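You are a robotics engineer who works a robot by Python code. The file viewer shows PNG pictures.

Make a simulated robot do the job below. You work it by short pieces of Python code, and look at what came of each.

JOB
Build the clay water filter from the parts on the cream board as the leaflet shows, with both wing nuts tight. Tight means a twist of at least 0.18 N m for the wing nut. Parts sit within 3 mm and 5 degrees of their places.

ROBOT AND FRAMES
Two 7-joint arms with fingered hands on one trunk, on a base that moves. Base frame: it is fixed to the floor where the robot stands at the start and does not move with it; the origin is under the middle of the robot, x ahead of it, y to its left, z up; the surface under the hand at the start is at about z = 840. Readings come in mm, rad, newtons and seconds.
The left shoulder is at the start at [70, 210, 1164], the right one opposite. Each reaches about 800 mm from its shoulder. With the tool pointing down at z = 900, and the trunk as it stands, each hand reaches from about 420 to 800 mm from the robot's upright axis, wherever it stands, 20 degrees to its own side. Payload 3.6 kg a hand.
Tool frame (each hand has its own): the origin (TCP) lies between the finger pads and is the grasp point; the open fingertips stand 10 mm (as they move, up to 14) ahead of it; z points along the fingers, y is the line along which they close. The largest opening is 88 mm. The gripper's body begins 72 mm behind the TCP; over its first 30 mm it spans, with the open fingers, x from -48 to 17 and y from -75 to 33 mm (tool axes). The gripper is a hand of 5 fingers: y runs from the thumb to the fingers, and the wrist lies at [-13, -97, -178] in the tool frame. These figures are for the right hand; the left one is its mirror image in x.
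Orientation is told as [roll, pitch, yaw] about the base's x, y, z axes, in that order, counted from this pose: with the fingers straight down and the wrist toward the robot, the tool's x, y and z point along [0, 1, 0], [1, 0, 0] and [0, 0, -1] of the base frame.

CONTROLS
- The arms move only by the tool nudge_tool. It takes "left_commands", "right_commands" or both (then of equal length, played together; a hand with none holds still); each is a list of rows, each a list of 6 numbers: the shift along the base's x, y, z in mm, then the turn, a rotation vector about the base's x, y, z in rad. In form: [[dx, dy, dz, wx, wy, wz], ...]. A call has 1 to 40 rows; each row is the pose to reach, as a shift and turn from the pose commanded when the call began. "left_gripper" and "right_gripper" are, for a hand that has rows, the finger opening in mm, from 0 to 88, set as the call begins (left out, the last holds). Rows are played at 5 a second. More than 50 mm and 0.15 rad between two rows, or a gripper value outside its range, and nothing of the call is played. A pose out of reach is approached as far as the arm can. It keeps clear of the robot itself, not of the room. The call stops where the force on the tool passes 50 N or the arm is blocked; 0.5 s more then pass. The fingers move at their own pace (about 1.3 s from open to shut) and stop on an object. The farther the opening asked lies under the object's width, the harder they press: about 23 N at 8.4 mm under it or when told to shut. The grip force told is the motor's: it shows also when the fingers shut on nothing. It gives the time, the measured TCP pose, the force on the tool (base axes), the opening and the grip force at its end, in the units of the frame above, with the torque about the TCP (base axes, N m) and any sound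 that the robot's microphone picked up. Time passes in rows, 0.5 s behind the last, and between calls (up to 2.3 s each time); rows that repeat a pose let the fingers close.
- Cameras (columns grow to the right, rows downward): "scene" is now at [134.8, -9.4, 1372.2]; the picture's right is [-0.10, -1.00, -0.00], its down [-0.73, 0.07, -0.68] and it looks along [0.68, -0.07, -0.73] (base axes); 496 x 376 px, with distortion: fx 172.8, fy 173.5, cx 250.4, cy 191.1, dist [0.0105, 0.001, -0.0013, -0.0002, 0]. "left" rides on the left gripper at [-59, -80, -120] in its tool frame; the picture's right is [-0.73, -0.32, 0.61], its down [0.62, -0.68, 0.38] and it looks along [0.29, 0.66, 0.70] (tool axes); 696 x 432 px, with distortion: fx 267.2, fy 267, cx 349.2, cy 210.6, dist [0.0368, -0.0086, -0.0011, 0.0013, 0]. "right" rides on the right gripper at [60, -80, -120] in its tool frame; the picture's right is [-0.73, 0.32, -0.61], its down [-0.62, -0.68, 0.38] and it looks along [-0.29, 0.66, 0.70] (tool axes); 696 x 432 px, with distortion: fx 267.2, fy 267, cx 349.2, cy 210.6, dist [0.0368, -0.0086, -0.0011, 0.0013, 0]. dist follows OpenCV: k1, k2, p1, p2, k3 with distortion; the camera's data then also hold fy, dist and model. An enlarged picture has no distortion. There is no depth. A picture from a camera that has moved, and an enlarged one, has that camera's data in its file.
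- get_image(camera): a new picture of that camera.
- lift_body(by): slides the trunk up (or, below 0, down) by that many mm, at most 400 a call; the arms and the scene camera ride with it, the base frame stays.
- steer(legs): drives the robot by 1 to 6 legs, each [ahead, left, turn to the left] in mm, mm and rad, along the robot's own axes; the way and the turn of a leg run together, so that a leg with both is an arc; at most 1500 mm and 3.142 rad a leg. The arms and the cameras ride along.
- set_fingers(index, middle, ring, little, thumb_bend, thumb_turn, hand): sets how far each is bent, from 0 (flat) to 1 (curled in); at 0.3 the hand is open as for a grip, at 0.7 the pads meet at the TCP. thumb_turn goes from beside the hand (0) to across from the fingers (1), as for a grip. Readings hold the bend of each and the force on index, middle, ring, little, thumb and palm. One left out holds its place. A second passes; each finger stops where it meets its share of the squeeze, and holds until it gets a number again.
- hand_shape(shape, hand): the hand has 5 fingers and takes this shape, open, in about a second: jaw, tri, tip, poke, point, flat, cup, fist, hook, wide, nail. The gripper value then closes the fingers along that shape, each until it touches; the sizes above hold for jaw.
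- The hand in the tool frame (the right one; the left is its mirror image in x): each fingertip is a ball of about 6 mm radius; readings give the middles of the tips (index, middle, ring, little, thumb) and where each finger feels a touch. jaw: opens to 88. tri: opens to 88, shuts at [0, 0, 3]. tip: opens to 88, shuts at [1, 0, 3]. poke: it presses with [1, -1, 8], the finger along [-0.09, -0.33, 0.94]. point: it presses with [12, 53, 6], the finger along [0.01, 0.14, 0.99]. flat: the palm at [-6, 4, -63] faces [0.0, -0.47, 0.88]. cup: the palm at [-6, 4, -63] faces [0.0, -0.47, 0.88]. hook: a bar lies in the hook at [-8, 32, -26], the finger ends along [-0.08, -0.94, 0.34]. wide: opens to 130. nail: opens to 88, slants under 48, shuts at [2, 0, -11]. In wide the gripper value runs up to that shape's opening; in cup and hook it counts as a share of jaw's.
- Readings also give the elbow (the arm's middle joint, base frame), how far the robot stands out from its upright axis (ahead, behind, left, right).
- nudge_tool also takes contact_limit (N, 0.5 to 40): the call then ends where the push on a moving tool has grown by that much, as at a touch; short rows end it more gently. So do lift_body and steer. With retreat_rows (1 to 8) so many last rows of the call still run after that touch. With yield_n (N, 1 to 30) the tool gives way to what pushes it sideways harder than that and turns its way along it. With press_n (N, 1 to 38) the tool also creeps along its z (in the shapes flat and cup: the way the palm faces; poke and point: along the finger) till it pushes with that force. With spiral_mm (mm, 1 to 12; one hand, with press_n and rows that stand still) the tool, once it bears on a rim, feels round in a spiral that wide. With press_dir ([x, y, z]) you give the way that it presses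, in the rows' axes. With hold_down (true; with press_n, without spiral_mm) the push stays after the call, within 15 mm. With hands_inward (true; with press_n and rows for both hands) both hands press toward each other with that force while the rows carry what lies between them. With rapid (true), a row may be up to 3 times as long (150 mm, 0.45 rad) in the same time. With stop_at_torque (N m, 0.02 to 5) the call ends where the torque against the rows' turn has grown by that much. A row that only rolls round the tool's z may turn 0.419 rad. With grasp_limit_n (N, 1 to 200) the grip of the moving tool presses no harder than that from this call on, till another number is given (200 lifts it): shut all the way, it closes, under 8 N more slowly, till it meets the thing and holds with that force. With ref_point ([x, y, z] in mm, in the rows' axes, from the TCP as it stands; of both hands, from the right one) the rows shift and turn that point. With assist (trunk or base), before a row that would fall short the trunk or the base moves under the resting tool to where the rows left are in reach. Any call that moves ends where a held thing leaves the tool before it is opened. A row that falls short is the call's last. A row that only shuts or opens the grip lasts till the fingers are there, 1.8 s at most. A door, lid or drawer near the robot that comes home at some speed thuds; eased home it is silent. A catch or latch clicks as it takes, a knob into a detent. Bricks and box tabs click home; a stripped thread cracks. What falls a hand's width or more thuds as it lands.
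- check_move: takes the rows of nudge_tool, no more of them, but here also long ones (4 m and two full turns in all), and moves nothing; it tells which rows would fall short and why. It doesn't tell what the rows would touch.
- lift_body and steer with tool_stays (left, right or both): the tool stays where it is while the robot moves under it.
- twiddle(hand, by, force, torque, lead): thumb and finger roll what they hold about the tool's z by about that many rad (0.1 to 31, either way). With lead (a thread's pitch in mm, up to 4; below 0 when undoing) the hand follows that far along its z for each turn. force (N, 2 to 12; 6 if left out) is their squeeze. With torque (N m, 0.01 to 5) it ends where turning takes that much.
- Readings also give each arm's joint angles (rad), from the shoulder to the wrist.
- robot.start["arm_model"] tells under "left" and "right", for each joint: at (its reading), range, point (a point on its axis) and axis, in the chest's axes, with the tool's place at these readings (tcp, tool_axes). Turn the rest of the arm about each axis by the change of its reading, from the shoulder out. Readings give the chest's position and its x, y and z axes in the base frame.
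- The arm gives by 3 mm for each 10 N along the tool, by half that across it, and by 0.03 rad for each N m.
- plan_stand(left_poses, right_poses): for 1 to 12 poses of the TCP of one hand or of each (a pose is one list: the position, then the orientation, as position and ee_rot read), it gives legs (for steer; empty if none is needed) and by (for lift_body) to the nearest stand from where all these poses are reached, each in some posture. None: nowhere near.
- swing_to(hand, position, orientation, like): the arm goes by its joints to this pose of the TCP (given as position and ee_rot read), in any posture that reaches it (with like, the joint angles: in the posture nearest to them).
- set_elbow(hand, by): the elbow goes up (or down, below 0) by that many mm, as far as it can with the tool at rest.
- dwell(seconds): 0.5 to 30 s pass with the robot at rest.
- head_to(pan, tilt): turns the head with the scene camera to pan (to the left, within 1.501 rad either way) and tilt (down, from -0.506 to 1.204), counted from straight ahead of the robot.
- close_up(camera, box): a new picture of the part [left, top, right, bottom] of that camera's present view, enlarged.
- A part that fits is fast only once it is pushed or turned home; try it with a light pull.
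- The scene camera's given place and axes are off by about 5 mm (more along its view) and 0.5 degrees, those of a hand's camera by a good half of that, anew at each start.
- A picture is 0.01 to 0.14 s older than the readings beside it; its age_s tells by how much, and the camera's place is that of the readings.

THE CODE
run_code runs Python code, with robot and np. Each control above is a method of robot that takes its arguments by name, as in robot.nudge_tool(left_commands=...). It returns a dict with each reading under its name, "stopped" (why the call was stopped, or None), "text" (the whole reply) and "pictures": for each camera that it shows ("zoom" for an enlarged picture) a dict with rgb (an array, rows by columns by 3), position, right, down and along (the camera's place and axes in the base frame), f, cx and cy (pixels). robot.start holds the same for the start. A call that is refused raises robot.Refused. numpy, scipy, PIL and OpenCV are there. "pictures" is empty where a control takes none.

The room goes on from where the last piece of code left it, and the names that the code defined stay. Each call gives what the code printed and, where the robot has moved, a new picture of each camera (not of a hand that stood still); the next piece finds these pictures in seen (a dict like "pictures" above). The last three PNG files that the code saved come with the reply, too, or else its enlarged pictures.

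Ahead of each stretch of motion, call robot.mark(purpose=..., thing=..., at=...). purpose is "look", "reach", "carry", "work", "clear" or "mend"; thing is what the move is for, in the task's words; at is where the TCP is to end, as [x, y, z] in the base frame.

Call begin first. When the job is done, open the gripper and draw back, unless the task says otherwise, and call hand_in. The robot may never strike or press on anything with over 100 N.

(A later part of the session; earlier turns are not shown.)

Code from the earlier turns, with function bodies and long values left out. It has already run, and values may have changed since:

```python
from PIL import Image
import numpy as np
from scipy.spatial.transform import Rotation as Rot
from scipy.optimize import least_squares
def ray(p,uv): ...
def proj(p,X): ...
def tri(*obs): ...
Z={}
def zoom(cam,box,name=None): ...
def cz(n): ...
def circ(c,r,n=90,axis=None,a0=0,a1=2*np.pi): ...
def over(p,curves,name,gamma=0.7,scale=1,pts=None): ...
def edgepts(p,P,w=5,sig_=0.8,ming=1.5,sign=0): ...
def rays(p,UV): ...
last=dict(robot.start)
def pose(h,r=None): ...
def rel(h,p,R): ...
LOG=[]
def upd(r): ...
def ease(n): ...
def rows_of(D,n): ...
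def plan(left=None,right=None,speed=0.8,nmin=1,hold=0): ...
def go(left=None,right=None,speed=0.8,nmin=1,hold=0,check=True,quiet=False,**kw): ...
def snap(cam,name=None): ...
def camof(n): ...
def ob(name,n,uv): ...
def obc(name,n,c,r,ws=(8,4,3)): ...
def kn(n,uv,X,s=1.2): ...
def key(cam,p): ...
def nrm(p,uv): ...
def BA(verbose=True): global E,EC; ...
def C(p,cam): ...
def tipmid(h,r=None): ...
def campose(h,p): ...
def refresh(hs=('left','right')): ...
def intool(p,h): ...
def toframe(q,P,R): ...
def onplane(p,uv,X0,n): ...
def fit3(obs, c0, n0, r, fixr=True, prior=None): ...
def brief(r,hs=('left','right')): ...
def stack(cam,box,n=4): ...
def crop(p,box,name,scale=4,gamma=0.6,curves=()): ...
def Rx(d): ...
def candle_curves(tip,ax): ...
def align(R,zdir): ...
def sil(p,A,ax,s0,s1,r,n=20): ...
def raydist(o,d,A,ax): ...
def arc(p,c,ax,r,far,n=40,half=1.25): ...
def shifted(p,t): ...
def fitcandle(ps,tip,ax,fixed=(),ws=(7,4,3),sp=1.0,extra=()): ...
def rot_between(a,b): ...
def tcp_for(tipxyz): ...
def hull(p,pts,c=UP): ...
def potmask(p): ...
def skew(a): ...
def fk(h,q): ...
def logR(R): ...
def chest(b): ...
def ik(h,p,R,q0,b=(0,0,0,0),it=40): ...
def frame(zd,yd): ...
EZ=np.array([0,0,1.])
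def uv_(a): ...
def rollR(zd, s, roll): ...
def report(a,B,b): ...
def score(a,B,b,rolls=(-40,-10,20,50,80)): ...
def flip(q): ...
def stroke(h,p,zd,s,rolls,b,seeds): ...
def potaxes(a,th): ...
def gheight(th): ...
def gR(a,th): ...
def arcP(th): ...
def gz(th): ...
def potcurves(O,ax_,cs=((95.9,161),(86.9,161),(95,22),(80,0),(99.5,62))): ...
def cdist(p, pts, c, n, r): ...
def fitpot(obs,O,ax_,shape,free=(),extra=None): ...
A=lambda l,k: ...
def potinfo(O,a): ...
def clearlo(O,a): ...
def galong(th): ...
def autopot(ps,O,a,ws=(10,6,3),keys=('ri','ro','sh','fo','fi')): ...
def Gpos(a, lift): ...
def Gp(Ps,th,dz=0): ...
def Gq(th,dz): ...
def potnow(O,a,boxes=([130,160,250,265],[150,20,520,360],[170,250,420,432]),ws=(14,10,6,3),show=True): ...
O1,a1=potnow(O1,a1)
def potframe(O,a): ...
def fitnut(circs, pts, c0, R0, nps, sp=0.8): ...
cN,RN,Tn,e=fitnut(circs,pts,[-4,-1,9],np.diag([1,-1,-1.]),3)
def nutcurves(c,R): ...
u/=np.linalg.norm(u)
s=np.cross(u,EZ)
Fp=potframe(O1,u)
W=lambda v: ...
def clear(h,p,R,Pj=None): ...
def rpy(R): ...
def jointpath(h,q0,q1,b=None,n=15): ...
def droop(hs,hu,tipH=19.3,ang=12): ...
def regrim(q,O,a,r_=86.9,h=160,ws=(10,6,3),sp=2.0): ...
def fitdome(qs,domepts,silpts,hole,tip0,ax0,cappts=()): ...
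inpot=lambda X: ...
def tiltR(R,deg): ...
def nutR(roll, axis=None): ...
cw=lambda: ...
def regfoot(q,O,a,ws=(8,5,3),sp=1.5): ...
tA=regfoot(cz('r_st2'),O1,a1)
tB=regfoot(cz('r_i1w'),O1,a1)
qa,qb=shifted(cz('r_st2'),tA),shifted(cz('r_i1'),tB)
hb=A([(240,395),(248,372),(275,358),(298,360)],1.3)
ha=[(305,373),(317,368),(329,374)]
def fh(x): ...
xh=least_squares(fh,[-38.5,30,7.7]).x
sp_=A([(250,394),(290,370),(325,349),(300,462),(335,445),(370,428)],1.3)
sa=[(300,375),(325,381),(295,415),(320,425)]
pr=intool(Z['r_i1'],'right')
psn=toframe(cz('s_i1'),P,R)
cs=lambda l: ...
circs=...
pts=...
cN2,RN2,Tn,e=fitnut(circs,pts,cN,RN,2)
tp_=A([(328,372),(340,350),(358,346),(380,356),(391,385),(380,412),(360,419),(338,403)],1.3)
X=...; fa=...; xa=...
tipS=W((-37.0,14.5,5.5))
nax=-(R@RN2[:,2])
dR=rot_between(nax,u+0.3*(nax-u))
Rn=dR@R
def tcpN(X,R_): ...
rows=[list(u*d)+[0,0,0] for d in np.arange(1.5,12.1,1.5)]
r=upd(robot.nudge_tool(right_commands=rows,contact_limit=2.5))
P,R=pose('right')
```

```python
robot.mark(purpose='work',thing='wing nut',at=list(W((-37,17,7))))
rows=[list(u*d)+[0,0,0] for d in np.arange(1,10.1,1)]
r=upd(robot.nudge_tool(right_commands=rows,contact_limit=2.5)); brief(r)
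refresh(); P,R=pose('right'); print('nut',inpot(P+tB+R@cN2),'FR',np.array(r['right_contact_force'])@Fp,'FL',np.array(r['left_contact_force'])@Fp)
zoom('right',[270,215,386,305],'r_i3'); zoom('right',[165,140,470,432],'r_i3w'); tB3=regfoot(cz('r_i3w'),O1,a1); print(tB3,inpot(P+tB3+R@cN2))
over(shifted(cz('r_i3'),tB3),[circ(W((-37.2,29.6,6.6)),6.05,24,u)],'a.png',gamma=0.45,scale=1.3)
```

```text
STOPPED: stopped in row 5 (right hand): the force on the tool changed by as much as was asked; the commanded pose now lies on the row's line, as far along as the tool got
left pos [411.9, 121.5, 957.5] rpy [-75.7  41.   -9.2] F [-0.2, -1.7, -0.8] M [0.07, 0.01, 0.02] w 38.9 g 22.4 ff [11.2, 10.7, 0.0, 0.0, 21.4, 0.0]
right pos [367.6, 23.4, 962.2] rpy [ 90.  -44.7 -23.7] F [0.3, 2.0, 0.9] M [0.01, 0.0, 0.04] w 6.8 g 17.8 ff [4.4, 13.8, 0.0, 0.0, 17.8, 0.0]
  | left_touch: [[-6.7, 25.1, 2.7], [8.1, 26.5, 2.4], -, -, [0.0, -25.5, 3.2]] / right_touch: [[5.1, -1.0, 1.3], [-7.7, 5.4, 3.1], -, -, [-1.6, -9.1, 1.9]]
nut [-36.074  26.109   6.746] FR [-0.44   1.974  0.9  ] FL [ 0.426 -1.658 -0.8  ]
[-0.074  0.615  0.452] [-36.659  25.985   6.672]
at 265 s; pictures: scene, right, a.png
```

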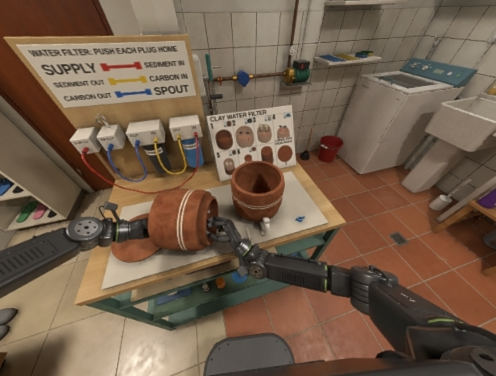

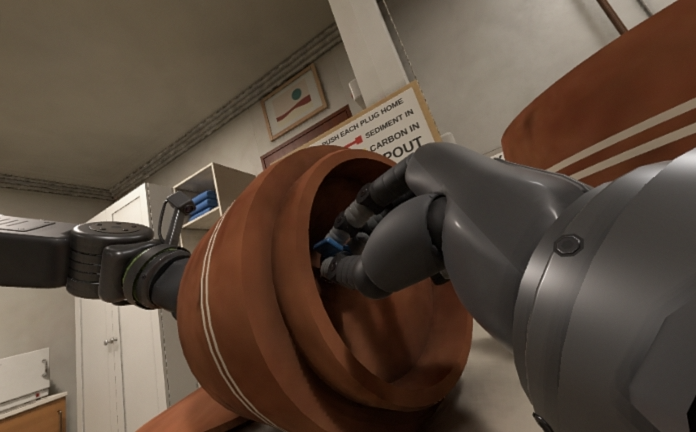

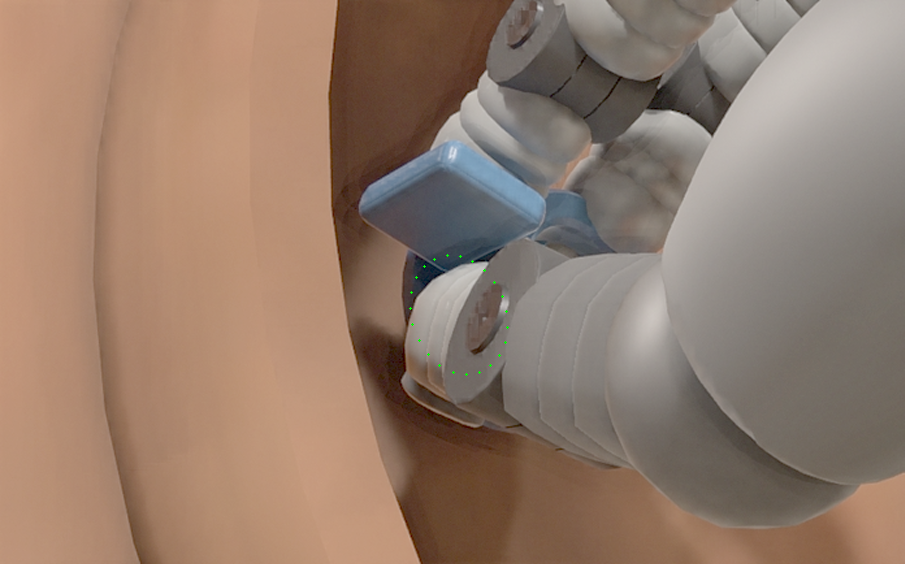

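```python
def turnrows(h,Xaxis,axis,deg,lead=1.5,step=0.12):
    P,R=pose(h); n=int(np.ceil(abs(np.radians(deg))/step)); rows=[]
    for k in range(1,n+1):
        t=np.radians(deg)*k/n; Q=Rot.from_rotvec(axis*t).as_matrix()
        rows.append(list(Xaxis+Q@(P-Xaxis)-P+axis*lead*t/(2*np.pi))+list(axis*t))
    return rows
def ft(r):
    for h in ('left','right'): print(h,'F(s,u,up)',(np.array(r[h+'_contact_force'])@Fp).round(1),'M',(np.array(r[h+'_moment'])@Fp).round(2),end='  ')
    print()
def rollof(h='right'):
    y=pose(h)[1][:,1]; return np.degrees(np.arctan2(-y[2],y@s))
Xax=W((-37.1,26,5.7))-tB3
rows=turnrows('right',Xax,u,122); rows+=[rows[-1]]*2
print(robot.check_move(right_commands=rows)['text'][:100])
r=upd(robot.nudge_tool(right_commands=rows,stop_at_torque=0.2)); brief(r); ft(r); print(rollof(),r['right_joint angles'])
refresh(); zoom('right',[270,205,386,305],'r_i4'); over(cz('r_i4'),[],'a.png',gamma=0.45,scale=1.3)
```

```text
every row is in reach
right fingertips at the last pose, as now bent (base frame): [[384.0, 19.0, 95
left pos [411.7, 121.3, 957.9] rpy [-75.8  41.   -9.2] F [-0.2, -1.1, 0.4] M [0.05, 0.01, 0.01] w 38.7 g 22.9 ff [10.9, 10.2, 0.0, 0.0, 21.2, 0.0]
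right pos [377.8, 18.5, 955.0] rpy [ 79.6  76.8 -30.2] F [1.7, 0.9, 5.2] M [-0.01, 0.01, -0.02] w 5.8 g 17.6 ff [3.7, 11.2, 0.0, 0.0, 18.8, 0.0]
  | left_touch: [[-6.4, 24.3, 3.2], [9.0, 25.7, 2.7], -, -, [0.5, -26.0, 2.7]] / right_touch: [[4.2, -3.0, 1.0], [-7.1, 6.8, 2.9], -, -, [-2.3, -11.2, 1.7]]
left F(s,u,up) [ 0.2 -1.1  0.4] M [0.04 0.03 0.01]  right F(s,u,up) [1.3 1.5 5.2] M [-0.01  0.01 -0.02]  
76.93660440530581 [1.728, 0.293, -2.347, 1.915, 2.883, 0.276, 1.653]
at 269 s; pictures: scene, right, a.png
```

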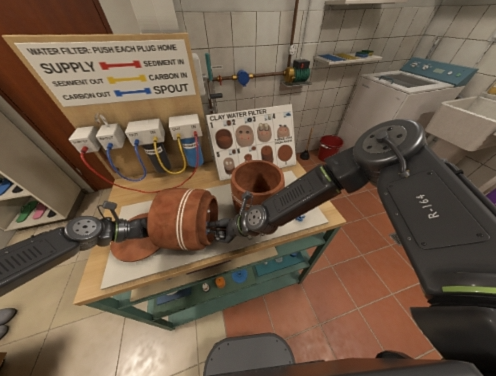

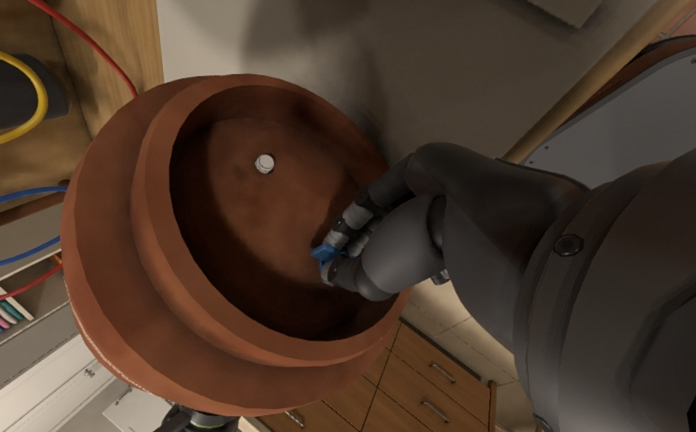

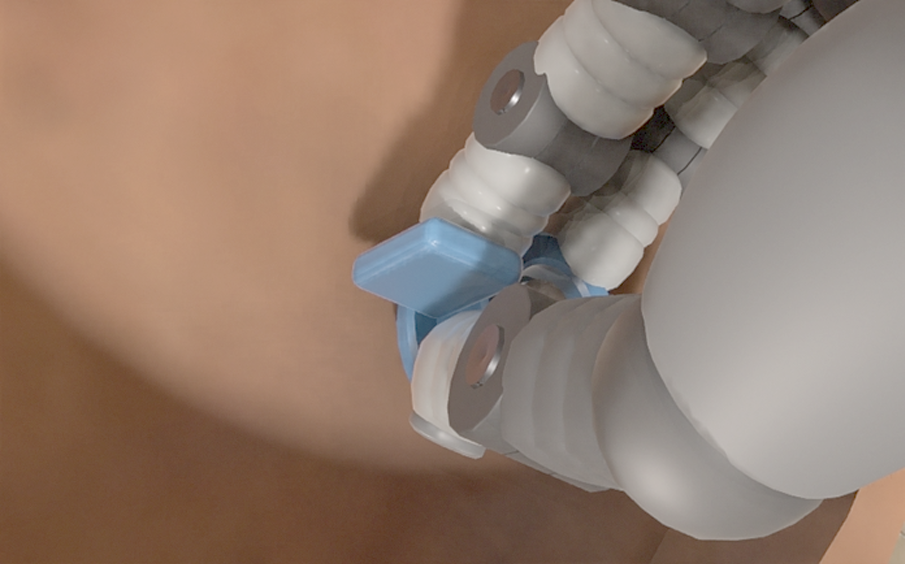

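```python
robot.mark(purpose='clear',thing='wing nut',at=list(W((-37,-20,7))))
r=upd(robot.nudge_tool(right_commands=[[0,0,1,0,0,0]]*2,right_gripper=24)); brief(r,['right'])
refresh(); P,R=pose('right')
Rs=rollR(u,s,40)
r=go(right=[(P-22*u,R),(W((-37,-32,6)),Rs)],speed=0.55)
r=upd(robot.hand_shape(shape='poke',hand='right')); brief(r); ft(r); print(r['right_fingertips'],r['right_joint angles'])
refresh(); zoom('right',[240,205,370,320],'r_i5'); zoom('right',[130,110,460,432],'r_i5w')
over(cz('r_i5'),[],'a.png',gamma=0.45,scale=1.3)
```

```text
right pos [377.0, 18.6, 954.9] rpy [ 79.6  76.9 -29.9] F [-0.9, -0.4, -0.2] M [0.03, -0.02, 0.0] w 20.1 g 0.0 ff [0.0, 0.0, 0.0, 0.1, 0.1, 0.1]
11 rows
right pos [356.5, -19.9, 958.0] rpy [ 89.7  40.1 -21.1] F [0.1, -0.3, 0.1] M [-0.01, -0.01, -0.01] w 24.6 g 0.1 ff [0.0, 0.0, 0.0, 0.1, 0.0, 0.1]
left pos [411.9, 121.5, 957.6] rpy [-75.9  41.1  -9.4] F [0.3, 0.4, -1.0] M [0.04, -0.01, 0.01] w 38.7 g 22.9 ff [10.8, 11.2, 0.0, 0.0, 21.0, 0.1]
right pos [356.2, -19.9, 958.4] rpy [ 89.7  40.2 -21.1] F [-0.4, -0.4, -0.1] M [0.01, -0.02, -0.01] w 0.0 g 0.1 ff [0.1, 0.1, 0.0, 0.1, 0.0, 0.0]
  | left_touch: [[-7.2, 23.7, 3.1], [7.1, 25.7, 3.3], -, -, [0.4, -25.8, 3.0]]
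left F(s,u,up) [ 0.1  0.5 -1. ] M [0.04 0.01 0.01]  right F(s,u,up) [-0.2 -0.5 -0.1] M [ 0.02 -0.02 -0.01]  
[[1.2, 5.8, 3.7], [-7.3, -3.0, -37.4], [-20.8, -6.4, -43.2], [-33.7, -7.0, -47.4], [8.7, 0.5, -32.9]] [1.534, 0.428, -2.375, 2.056, 2.583, 0.831, 1.162]
at 274 s; pictures: scene, right, a.png
```

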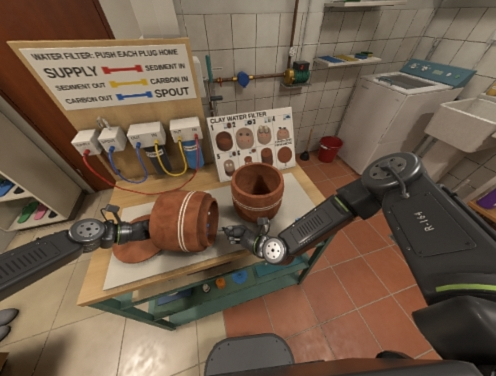

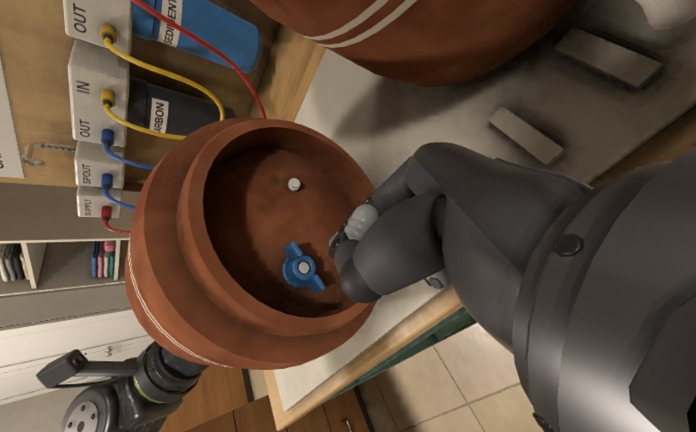

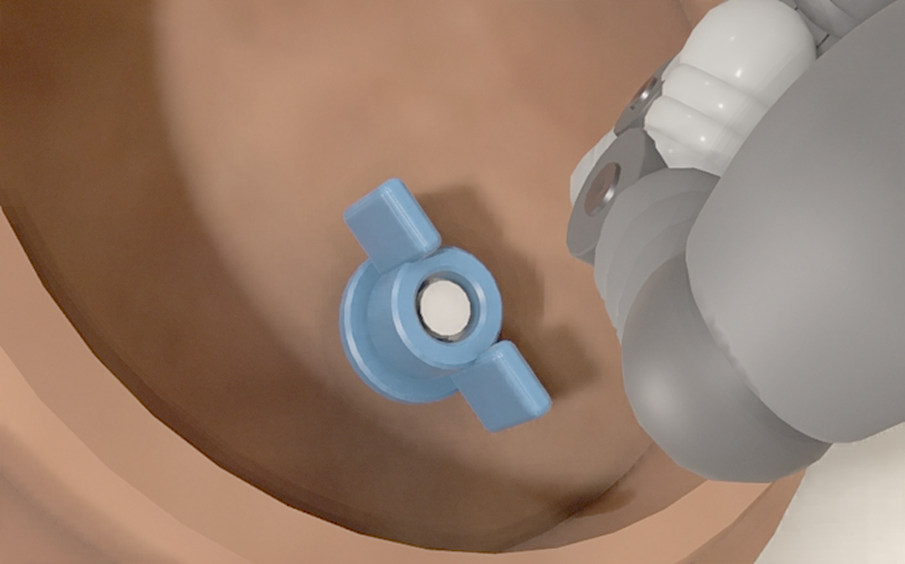

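```python
def nutstate(nz,nw,hubpts,wingpts,flpts,c0,sc=1.3,O=None):
    t=regfoot(cz(nw),O1,a1); q=shifted(cz(nz),t)
    def un(x):
        ang=x[3]; e=np.cos(ang)*s+np.sin(ang)*EZ; return W(x[:3]),e
    def f(x):
        c,e=un(x); res=[cdist(q,A(hubpts,sc),c-12*u,u,5.45)/0.2,cdist(q,A(flpts,sc),c-0.8*u,u,12)/0.3]
        for uv,sg in zip(wingpts,(1,-1)):
            o,d=ray(q,np.array(uv)/sc); res.append(np.cross(d,c+sg*19.3*e-18.2*u-o)/0.5)
        res.append((x[[0,2]]-c0[[0,2]])/1.0)
        return np.concatenate(res)
    best=min((least_squares(f,np.r_[c0,a_]) for a_ in (0,1.5,3,4.5)),key=lambda z_:z_.cost); x=best.x
    print('nut flange',x[:3],'wing angle',np.degrees(x[3])%180,'rms',np.sqrt(np.mean(best.fun**2)).round(2),'t',t); return x,t,q
xn,tC,q=nutstate('r_i5','r_i5w',[(416,300),(425,278),(445,271),(468,283),(478,308),(468,335),(448,342),(425,330)],[(396,184),(546,406)],[(340,325),(350,278),(355,368),(385,395),(420,402)],np.array([-37.2,26.5,5.6]))
def nutworld(x):
    e=np.cos(x[3])*s+np.sin(x[3])*EZ; return nutcurves(W(x[:3]),np.c_[e,np.cross(-u,e),-u])
over(q,nutworld(xn),'a.png',gamma=0.45,scale=1.3)
print('far tip',inpot(onplane(shifted(C(robot.get_image(camera='right')['pictures']['right'],'right'),tC),[(294,183)],O1+21*u,u)))
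```

```text
nut flange [-36.296  29.993   3.328] wing angle 28.105044071327004 rms 0.86 t [-0.974  1.562  0.487]
far tip [[34.329 21.    -2.403]]
at 274 s; pictures: a.png
```

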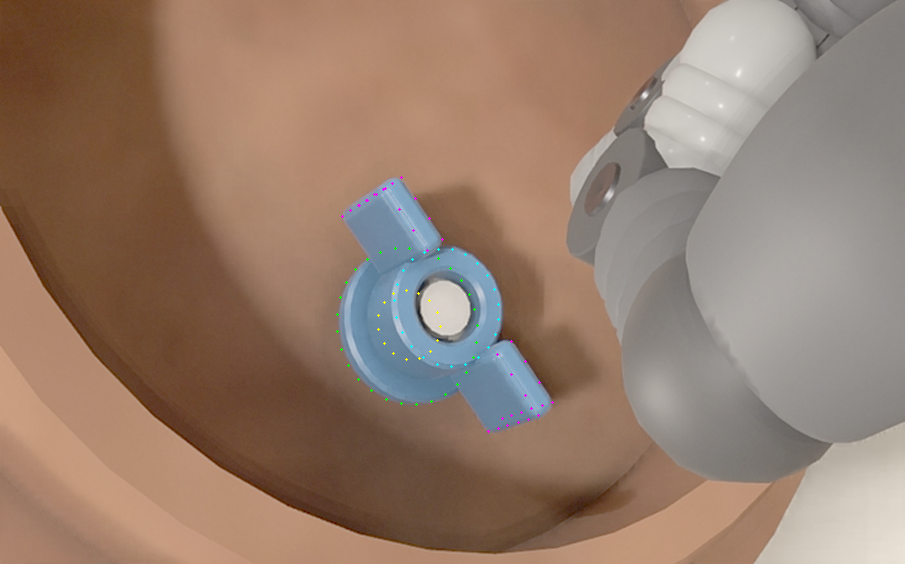

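```python
TIP=np.array([1.2,5.6,3.5]); cen=np.array([-36.6,27.5,5.0])
def orbit(cen,phi,rad=15.5,dh=0): 
    a=np.radians(phi); return W(cen+np.array([rad*np.cos(a),-16+dh,rad*np.sin(a)]))
robot.mark(purpose='work',thing='wing nut',at=list(orbit(cen,85)))
P,R=pose('right'); tp=lambda X:X-R@TIP-tC
r=go(right=[(tp(orbit(cen,88,dh=-14)),R),(tp(orbit(cen,85)),R)],speed=0.25,contact_limit=3)
def spin(cen,phi0,deg,step=22.5,limit=3.5):
    n=int(round(deg/step)); base=orbit(cen,phi0)
    rows=[list(orbit(cen,phi0-step*k,dh=1.3*step*k/360)-base)+[0,0,0] for k in range(1,n+1)]
    r=upd(robot.nudge_tool(right_commands=rows,contact_limit=limit)); brief(r); ft(r); return r
r=spin(cen,85,855)
refresh(); P,R=pose('right'); v=inpot(P+tC+R@TIP)-cen; print('tip rel',v,'phi',np.degrees(np.arctan2(v[2],v[0])))
zoom('right',[250,185,410,320],'r_i6'); over(cz('r_i6'),[],'a.png',gamma=0.45,scale=1.3)
```

```text
6 rows
right pos [367.5, 16.6, 973.5] rpy [ 89.7  40.2 -21.1] F [0.3, -0.3, 0.7] M [0.02, 0.03, 0.0] w 0.0 g 0.0 ff [0.1, 0.0, 0.0, 0.1, 0.0, 0.0]
STOPPED: stopped in row 5 (right hand): the force on the tool changed by as much as was asked; the commanded pose now lies on the row's line, as far along as the tool got
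left pos [411.9, 121.5, 957.5] rpy [-75.9  41.1  -9.4] F [-0.2, -0.4, -1.3] M [0.01, 0.0, 0.01] w 38.7 g 23.0 ff [11.0, 10.9, 0.0, 0.0, 21.0, 0.0]
right pos [380.7, 12.0, 963.4] rpy [ 89.7  40.2 -21.1] F [-0.4, 0.5, 0.2] M [0.0, 0.0, 0.01] w 0.0 g 0.1 ff [0.0, 0.0, 0.1, 0.0, 0.0, 0.1]
  | left_touch: [[-7.1, 24.3, 2.7], [6.5, 26.8, 3.1], -, -, [-0.5, -26.2, 2.9]]
left F(s,u,up) [-0.  -0.4 -1.3] M [0.01 0.   0.01]  right F(s,u,up) [-0.6  0.3  0.2] M [0.   0.   0.01]  
tip rel [ 15.45  -16.284   5.44 ] phi 19.39795042475339
at 279 s; pictures: scene, right, a.png
```

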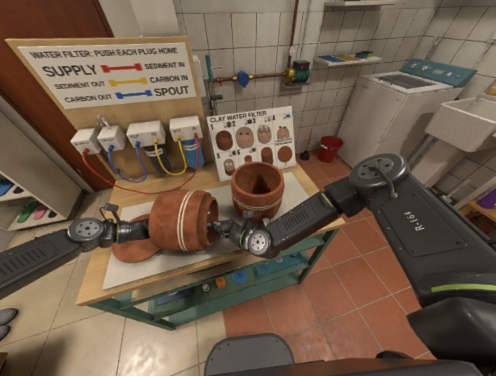

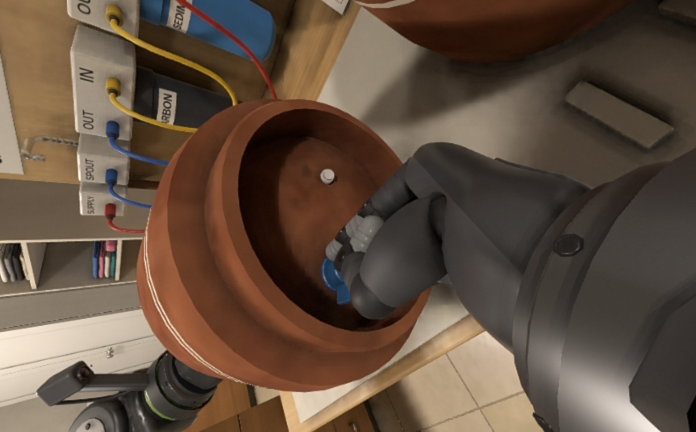

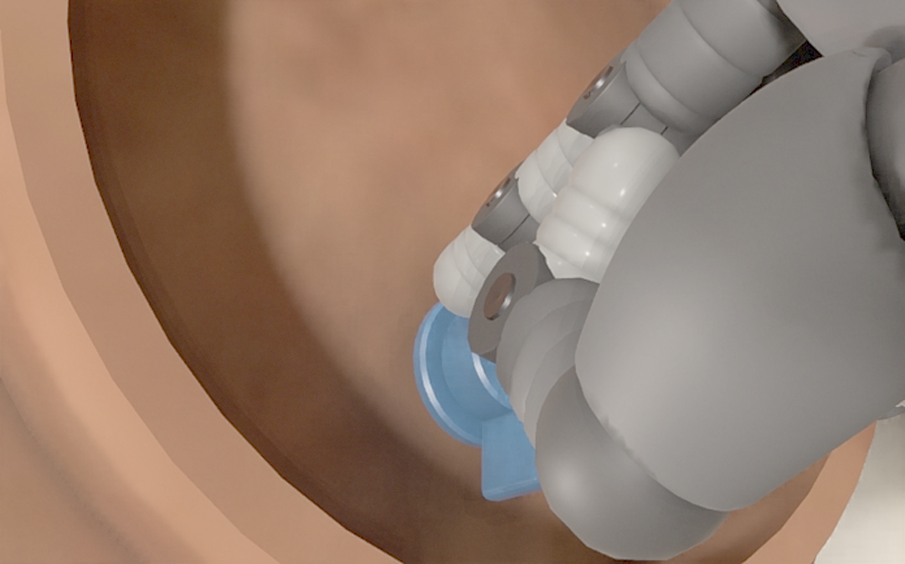

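```python
import inspect
for cam in ('scene','left','right'):
    p=robot.get_image(camera=cam)['pictures'][cam]
    Image.fromarray(p['rgb']).resize((p['rgb'].shape[1]*2,p['rgb'].shape[0]*2),Image.BICUBIC).save(cam+'.png')
    print(cam, proj(C(p,cam),np.array([W((-36.6,27.5,5)),W((36.5,25,-8))])))
print(last['text'])
```

```text
scene [[201.673 229.166]
 [208.426 213.053]]
left [[443.853 301.498]
 [445.147 215.874]]
right [[333.507 276.371]
 [329.497 177.244]]
time: 278.7
left_position: [411.9, 121.5, 957.5]
left_ee_rot: [-1.324, 0.717, -0.164]
left_contact_force: [-0.2, -0.4, -1.3]
left_moment: [0.01, 0.0, 0.01]
left_gripper_width: 38.7
left_grasp_force: 23.0
left_shape: tri
left_bend: [0.5, 0.49, 1.0, 1.0, 0.55, 1.0]
left_finger forces: [11.0, 10.9, 0.0, 0.0, 21.0, 0.0]
left_fingertips: [[-8.0, 27.7, 3.3], [6.9, 30.1, 2.8], [21.9, -4.2, -54.9], [31.1, -5.1, -58.7], [-0.5, -28.6, 0.9]]
left_touch: [[-7.1, 24.3, 2.7], [6.5, 26.8, 3.1], -, -, [-0.5, -26.2, 2.9]]
left_joint angles: [0.721, 1.276, -1.169, 1.796, 2.293, -0.572, 0.757]
left_elbow: [163.2, 465.4, 1155.1]
right_position: [380.7, 12.0, 963.4]
right_ee_rot: [1.565, 0.702, -0.369]
right_contact_force: [-0.4, 0.5, 0.2]
right_moment: [0.0, 0.0, 0.01]
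right_gripper_width: 0.0
right_grasp_force: 0.1
right_shape: poke
right_bend: [0.71, 0.93, 0.95, 0.96, 1.0, 1.0]
right_finger forces: [0.0, 0.0, 0.1, 0.0, 0.0, 0.1]
right_fingertips: [[2.9, -1.1, 1.3], [-6.7, -2.8, -38.8], [-21.0, -5.8, -46.1], [-33.0, -5.8, -51.7], [5.1, -3.1, -35.5]]
right_joint angles: [1.51, 0.358, -2.272, 1.974, 2.704, 0.785, 1.087]
right_elbow: [208.6, -354.0, 1198.0]
right joints allow a turn about the tool's z of: [2.618, -5.585]
trunk travel left (down, up): [-771.0, 169.0]
robot x, y, heading: [-85.9, 13.2, -0.206]
stands out: [512.0, 267.0, 565.0, 366.0]
chest position: [-81.8, 12.3, 1235.1]
chest axes: [[0.9782, -0.2077, -0.0026], [0.2077, 0.9782, -0.0012], [0.0028, 0.0006, 1.0]]
head pan, tilt: [-0.098, 0.82]
stopped in row 5 (right hand): the force on the tool changed by as much as was asked; the commanded pose now lies on the row's line, as far along as the tool got
at 279 s; pictures: scene.png, left.png, right.png
```

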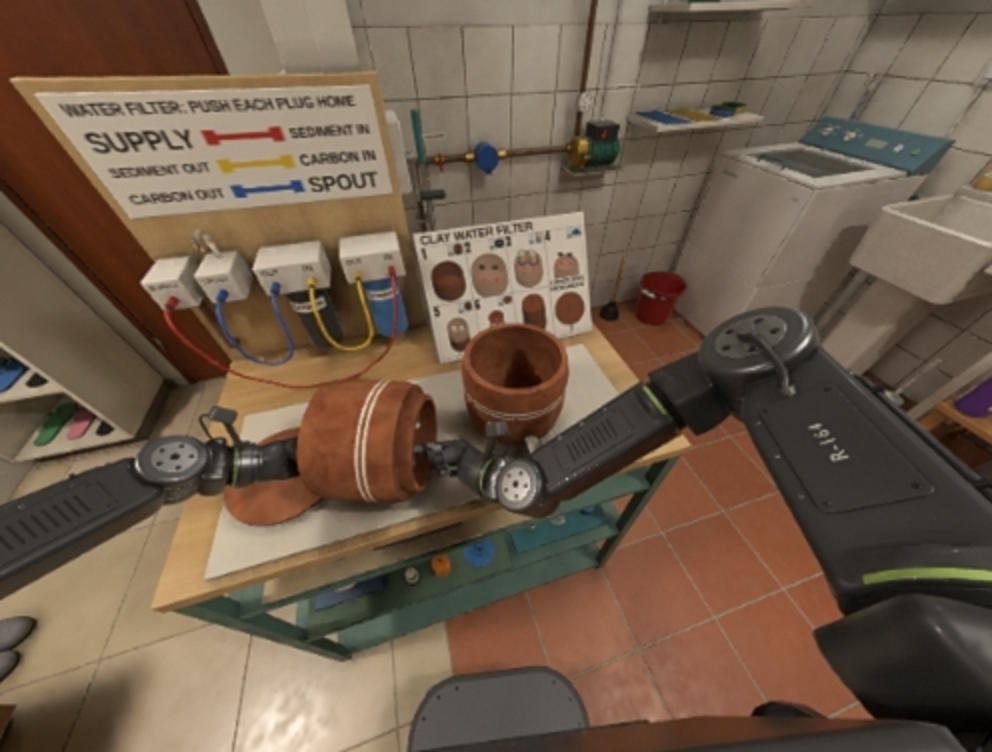

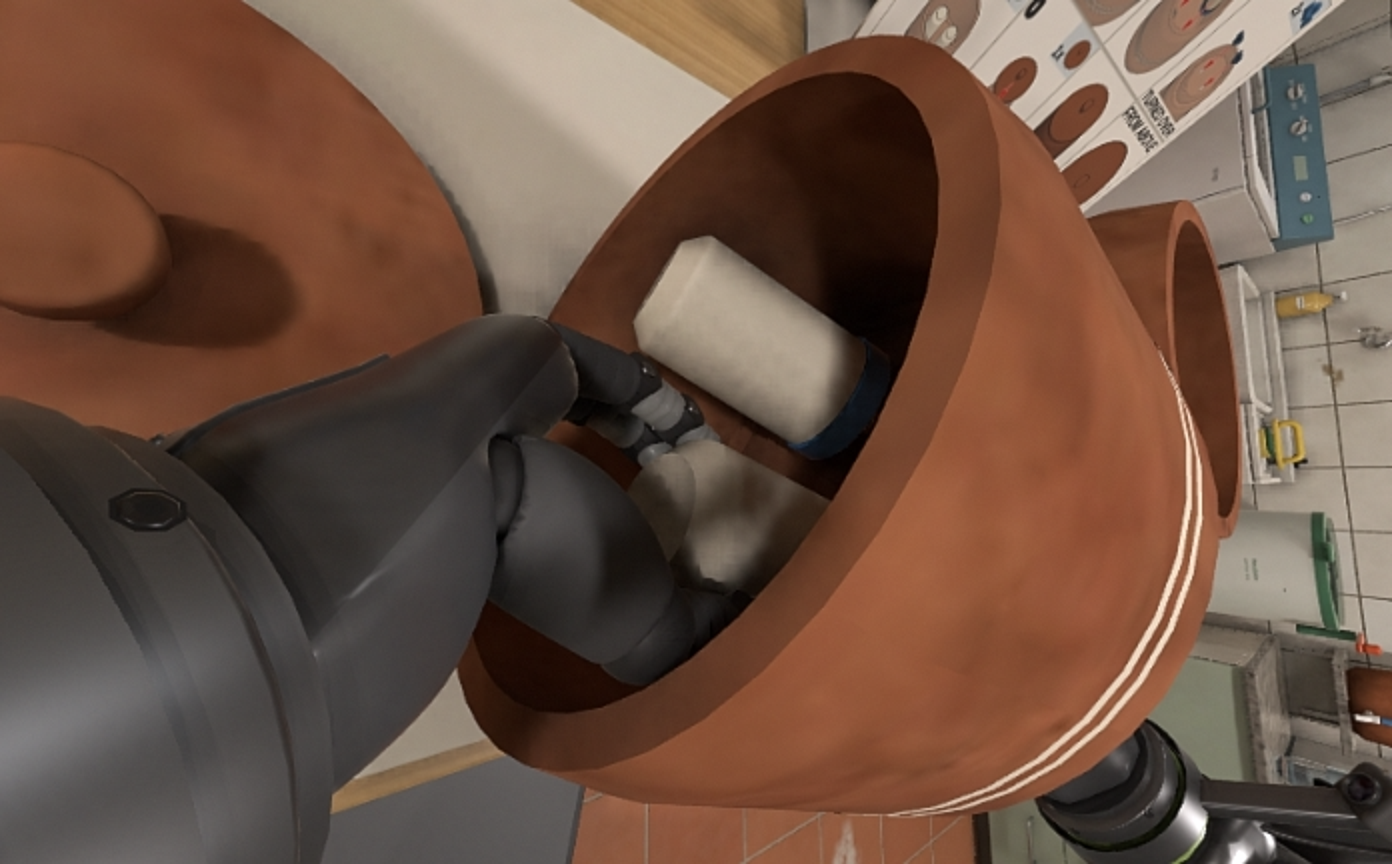

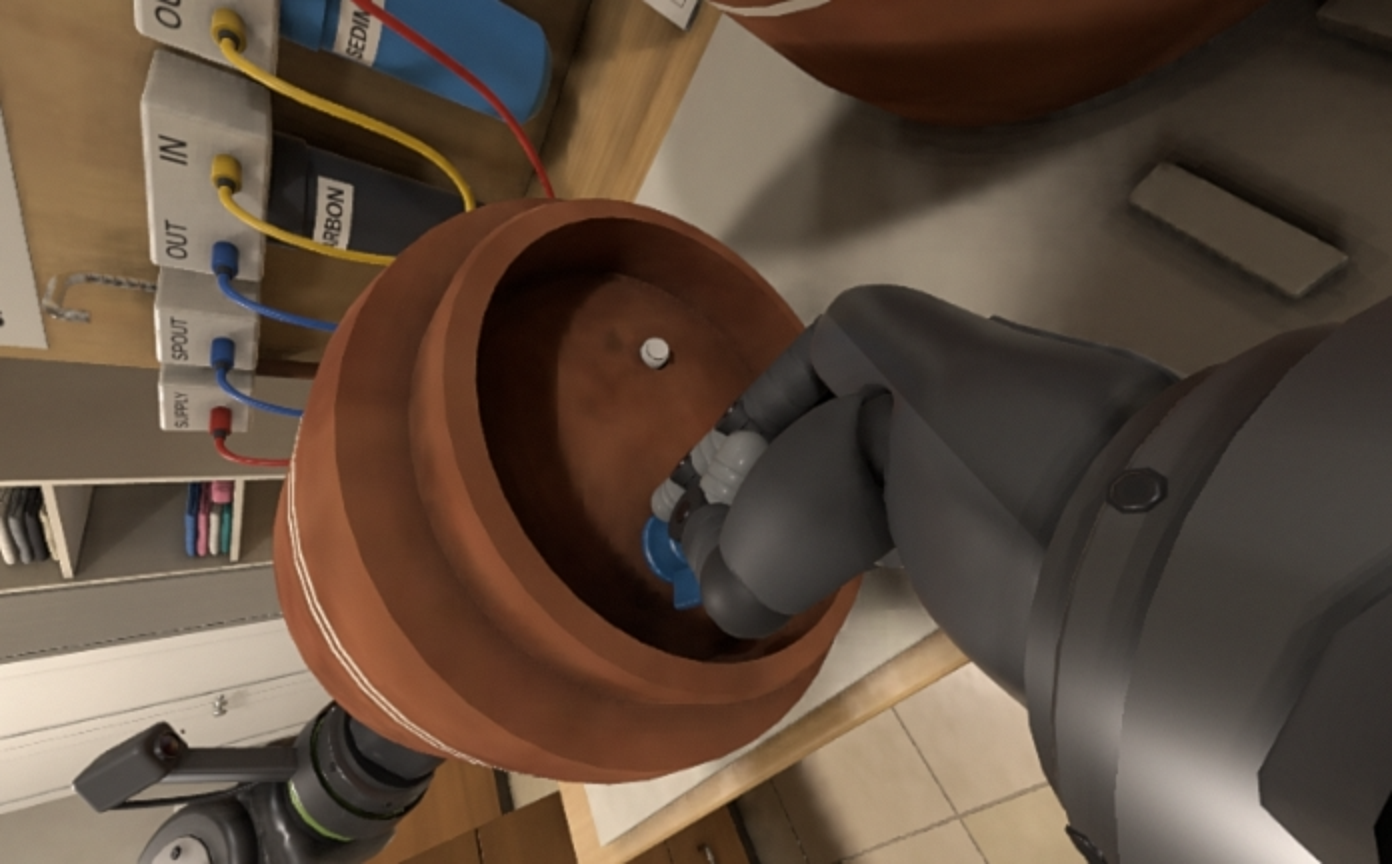

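```python
p=stack('right',(295,240,405,320),4); Z['r_n1']=p
print(p['rgb'].shape)
Z['r_n1w']=zoom('right',(190,90,450,400))
t=regfoot(cz('r_n1w'),O1,a1); print(t, a1, u)
q=shifted(cz('r_n1'),t)
crop(q,(0,0,p['rgb'].shape[1],p['rgb'].shape[0]),'a.png',scale=2,gamma=0.7)
def nutRm(ang):
    e=np.cos(np.radians(ang))*s+np.sin(np.radians(ang))*EZ
    return np.column_stack([e,np.cross(-u,e),-u])
crop(q,(0,0,p['rgb'].shape[1],p['rgb'].shape[0]),'b.png',scale=2,gamma=0.7,curves=nutcurves(W((-36.6,28.5,5)),nutRm(-15)))
```

```text
(434, 696, 3)
[0.069 2.057 0.264] [ 0.36   0.933 -0.007] [0.36  0.933 0.   ]
at 279 s; pictures: a.png, b.png
```

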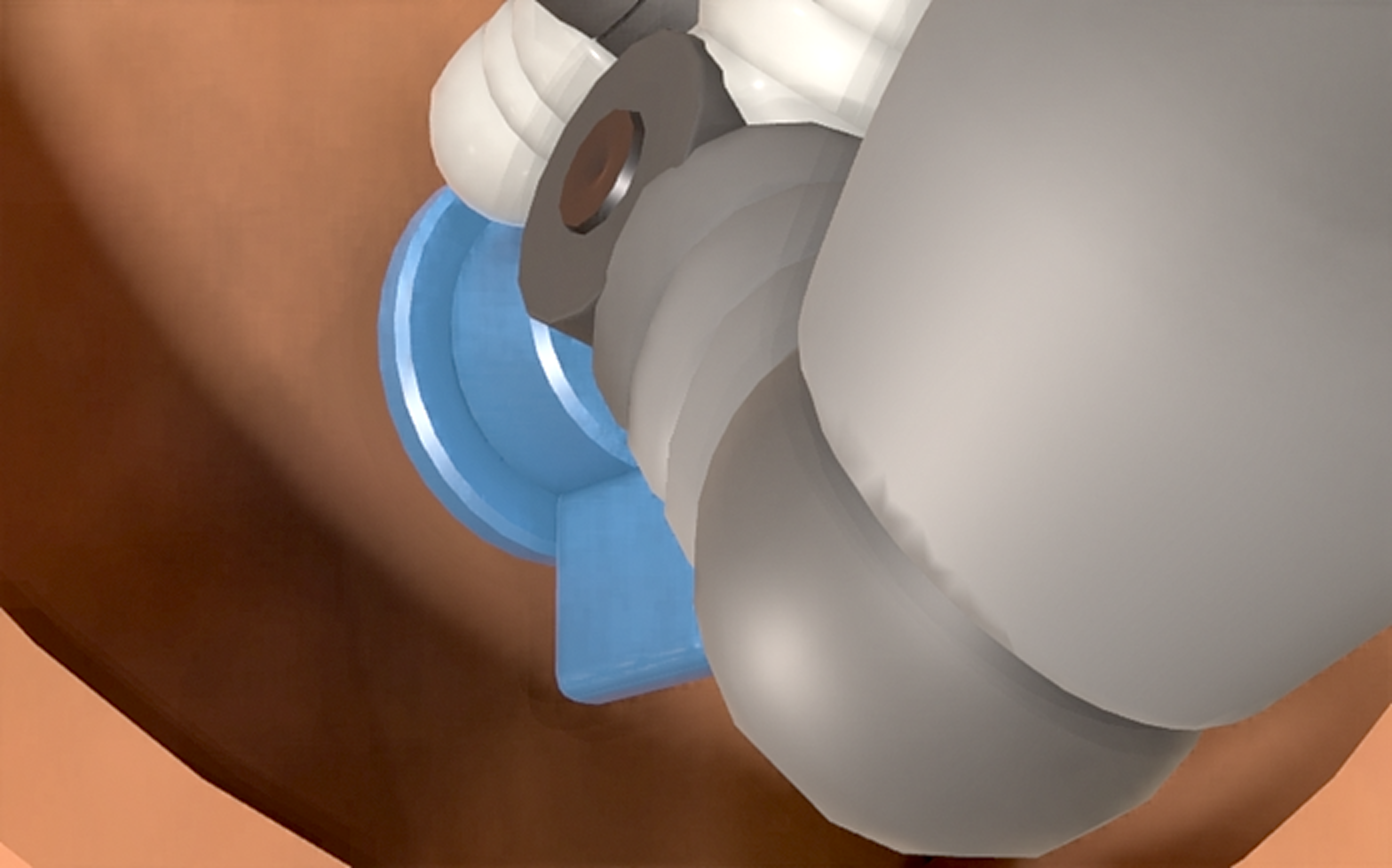

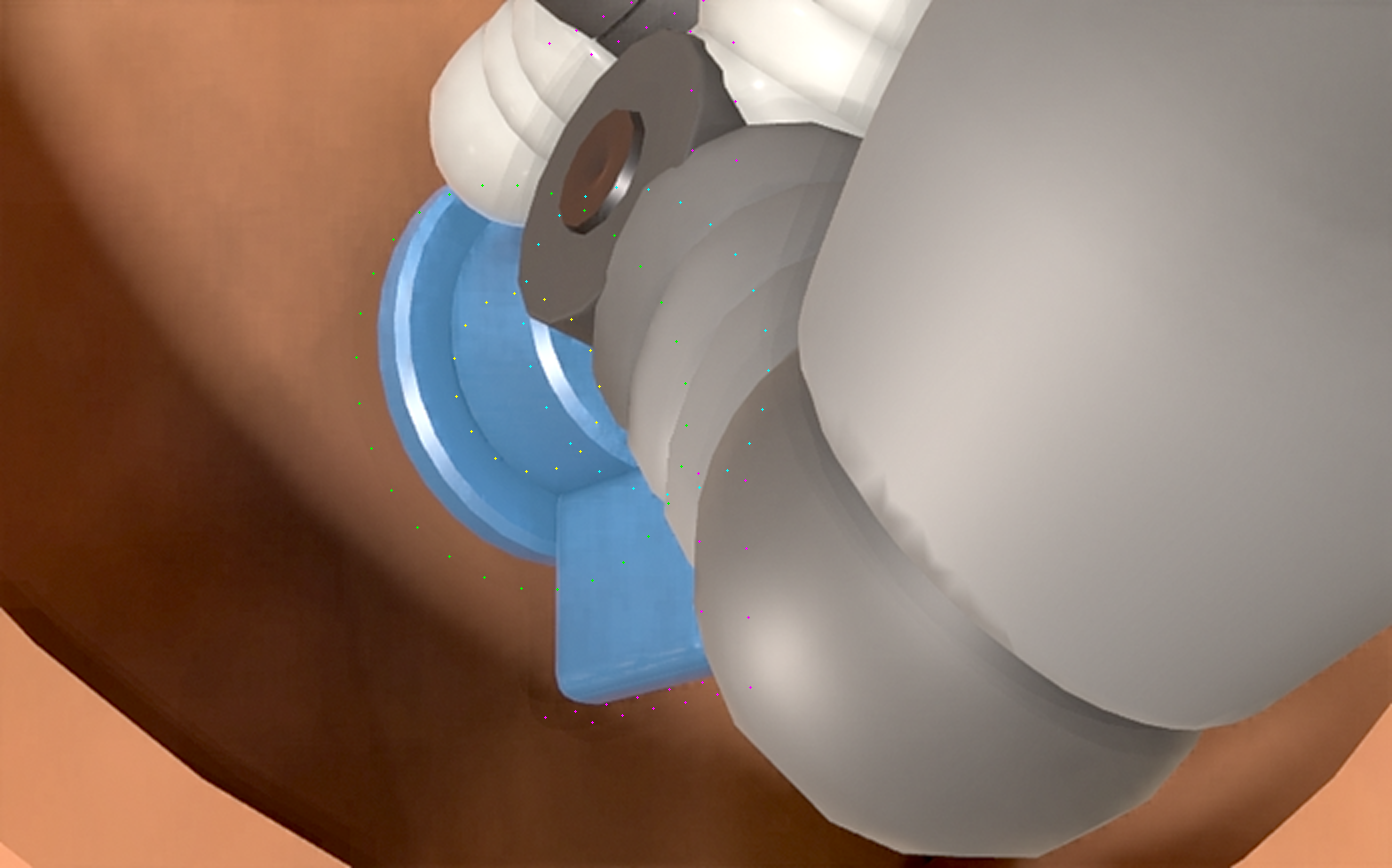

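```python
q0=cz('r_n1')
fl=A([(445,188),(400,240),(382,300),(379,345),(385,390),(405,450),(445,503),(490,540),(545,560)],2)
jn=A([(490,222),(460,270),(453,320),(462,385),(490,445),(555,495)],2)
tp=A([(535,322),(548,370),(580,415),(620,445)],2)
def fitn(q,prior=None):
    def f(x):
        c=W(x[:3]); e=np.cos(x[3])*s+np.sin(x[3])*EZ; n=np.cross(u,e); n=n*np.sign(n[2])
        res=[cdist(q,fl,c-0.3*u,u,12)/0.15,cdist(q,jn,c-x[4]*u,u,9)/0.2,cdist(q,tp,c-11.8*u,u,8.7)/0.3,[(x[4]-2)/1]]
        for uv,X in (((560,497),(-8.9,4,1.7)),((562,690),(-19.7,4.2,1.7))):
            o,d=ray(q,np.array(uv)/2); res.append(np.cross(d,c+X[0]*e-X[1]*u+X[2]*n-o)/0.4)
        if prior is not None: res.append((x[[0,2]]-prior)/0.7)
        return np.concatenate(res)
    r=least_squares(f,[-36.6,28,5,-0.3,2]); print(r.x[:3].round(1),np.degrees(r.x[3]).round(1),r.x[4].round(1),np.sqrt(np.mean(r.fun**2)).round(2)); return r.x
fitn(q0); fitn(q); fitn(q,np.array([-37.2,6.6]))
P,R=pose('right'); print('tip',inpot(P+R@np.array([2.9,-1.1,1.3])), 'TIP',TIP,inpot(P+R@TIP),'tC',tC)
print(inpot(campose('right',Z['r_n1'])[0]), inpot(P))
print([ (l['time'],l['right_contact_force'],l['right_moment'],l['left_contact_force'],l['left_moment']) for l in LOG[-6:]])
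```

```text
[-34.5  28.7   1.6] -14.1 3.4 0.55
[-35.2  30.6   1.9] -14.1 3.4 0.55
[-35.7  25.9   5. ] -16.0 3.2 1.02
tip [-23.692   7.912  15.582] TIP [1.2 5.6 3.5] [-19.679  10.11    9.954] tC [-0.974  1.562  0.487]
[-24.721   6.602  12.662] [-24.722   6.604  12.66 ]
[(269.1, [1.7, 0.9, 5.2], [-0.01, 0.01, -0.02], [-0.2, -1.1, 0.4], [0.05, 0.01, 0.01]), (270.0, [-0.9, -0.4, -0.2], [0.03, -0.02, 0.0], [-0.6, -0.1, -0.6], [0.03, 0.0, -0.01]), (272.9, [0.1, -0.3, 0.1], [-0.01, -0.01, -0.01], [-0.6, 0.3, -1.1], [0.02, 0.03, 0.02]), (274.5, [-0.4, -0.4, -0.1], [0.01, -0.02, -0.01], [0.3, 0.4, -1.0], [0.04, -0.01, 0.01]), (277.0, [0.3, -0.3, 0.7], [0.02, 0.03, 0.0], [0.9, -0.4, -1.7], [-0.01, -0.01, -0.02]), (278.7, [-0.4, 0.5, 0.2], [0.0, 0.0, 0.01], [-0.2, -0.4, -1.3], [0.01, 0.0, 0.01])]
at 279 s; pictures: none, as the robot has not moved
```

```python
for l in LOG[-6:]:
    print(l['time'],l['right_shape'],l['right_bend'],l['right_fingertips'][0],l['right_position'],l['right_gripper_width'],l.get('stopped'))
P,R=pose('right')
tipw=P+R@np.array([2.9,-1.1,1.3])
def ball(c,r,q):
    d=c-q['position']; d/=np.linalg.norm(d); return circ(c,r,40,d)
crop(q0,(0,0,696,434),'b.png',scale=2,gamma=0.7,curves=[ball(tipw,6,q0),ball(P+R@TIP,6,q0)])
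```

```text
269.1 tri [0.72, 0.68, 1.0, 1.0, 0.64, 1.0] [6.1, 0.1, 0.2] [377.8, 18.5, 955.0] 5.8 None
270.0 tri [0.67, 0.61, 1.0, 1.0, 0.6, 1.0] [7.2, 10.9, 2.2] [377.0, 18.6, 954.9] 20.1 None
272.9 tri [0.59, 0.59, 0.95, 0.97, 0.59, 1.0] [6.1, 17.3, 3.0] [356.5, -19.9, 958.0] 24.6 None
274.5 poke [0.66, 0.91, 0.93, 0.93, 1.0, 0.94] [1.2, 5.8, 3.7] [356.2, -19.9, 958.4] 0.0 None
277.0 poke [0.71, 0.93, 0.95, 0.96, 1.0, 1.0] [2.1, 0.0, 3.2] [367.5, 16.6, 973.5] 0.0 None
278.7 poke [0.71, 0.93, 0.95, 0.96, 1.0, 1.0] [2.9, -1.1, 1.3] [380.7, 12.0, 963.4] 0.0 stopped in row 5 (right hand): the force on the tool changed by as much as was asked; the commanded pose now lies on the row's line, as far along as the tool got
at 279 s; pictures: b.png
```

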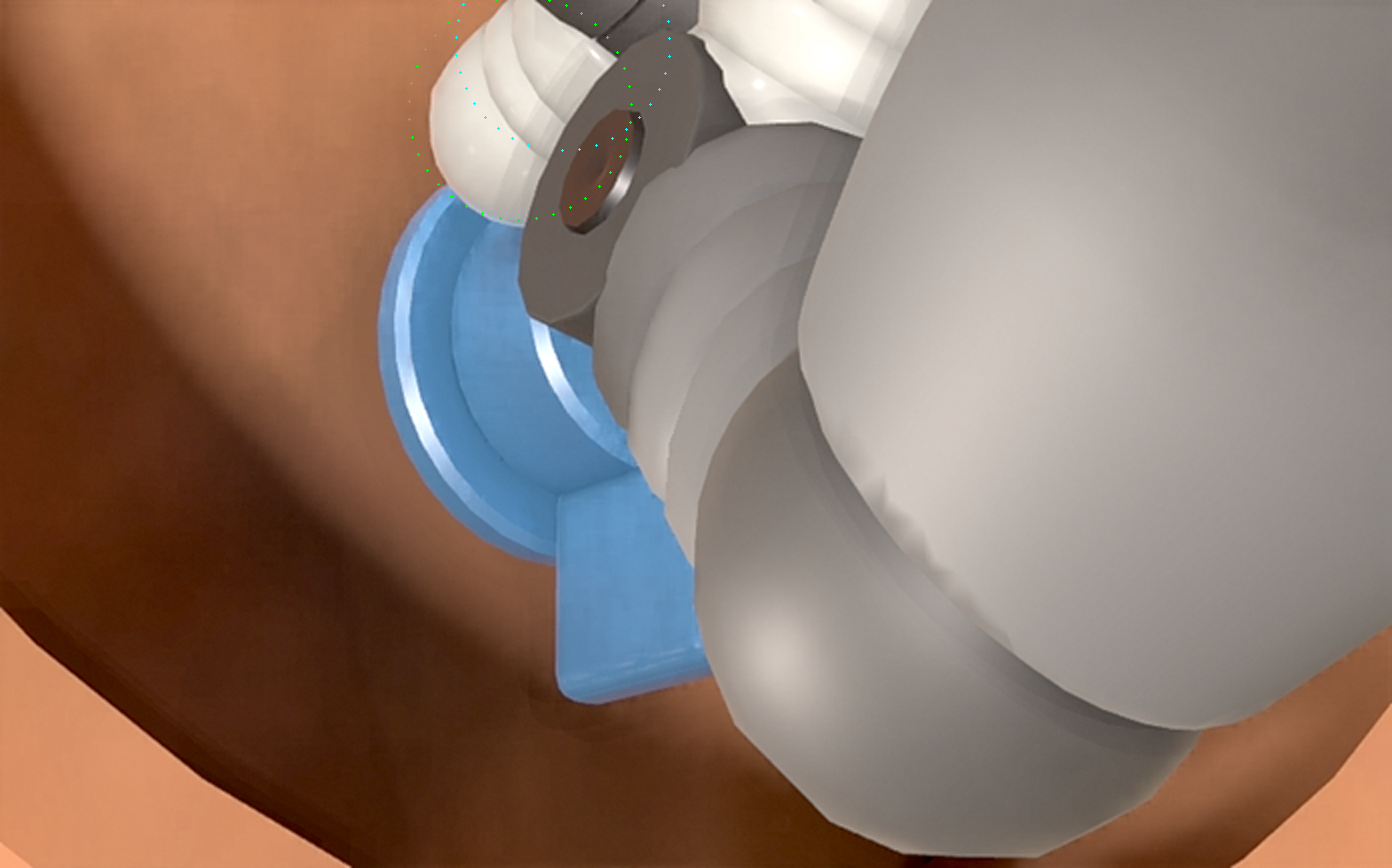

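```python
TIP=np.array([2.3,-0.4,2.5])
cenR=np.array([-35.8,25.5,4.3])   # nut flange in the frame of the readings
def tiprel(cen):
    P,R=pose('right'); v=inpot(P+R@TIP)-cen; return v, np.hypot(v[0],v[2]), np.degrees(np.arctan2(v[2],v[0]))
print(tiprel(cenR))
def spin2(cen,phis,limit,hold=2,dh=0,rad=16):
    P,R=pose('right'); base=P+R@TIP
    rows=[list(orbit(cen,ph,rad,dh+1.3*(phis[0]-ph)/360)-base)+[0,0,0] for ph in phis]; rows+= [rows[-1]]*hold
    r=upd(robot.nudge_tool(right_commands=rows,contact_limit=limit)); brief(r,['right']); ft(r); print(tiprel(cen), r['right_fingertips'][0]); return r
robot.mark(purpose='work',thing='wing nut',at=[float(x) for x in orbit(cenR,-20)])
r=spin2(cenR,[32,22,14,6,-2,-10,-18,-25],7,hold=3)
```

```text
(array([ 12.252, -16.39 ,  10.37 ]), np.float64(16.05151028677435), np.float64(40.24330280548802))
right pos [385.4, 12.2, 945.7] rpy [ 89.7  40.2 -21.1] F [0.9, -0.1, 2.5] M [-0.01, 0.01, 0.01] w 0.0 g 0.0 ff [1.4, 0.1, 0.0, 0.0, 0.1, 0.0]
  | right_touch: [[-2.0, 2.4, 2.6], -, -, -, -]
left F(s,u,up) [ 1.  -0.4 -0.9] M [0.02 0.02 0.03]  right F(s,u,up) [0.9 0.2 2.5] M [-0.01  0.01  0.01]  
(array([ 16.092, -15.007,  -6.757]), np.float64(17.452818408210252), np.float64(-22.77612775174425)) [0.4, 2.8, 3.2]
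at 281 s; pictures: scene, right
```

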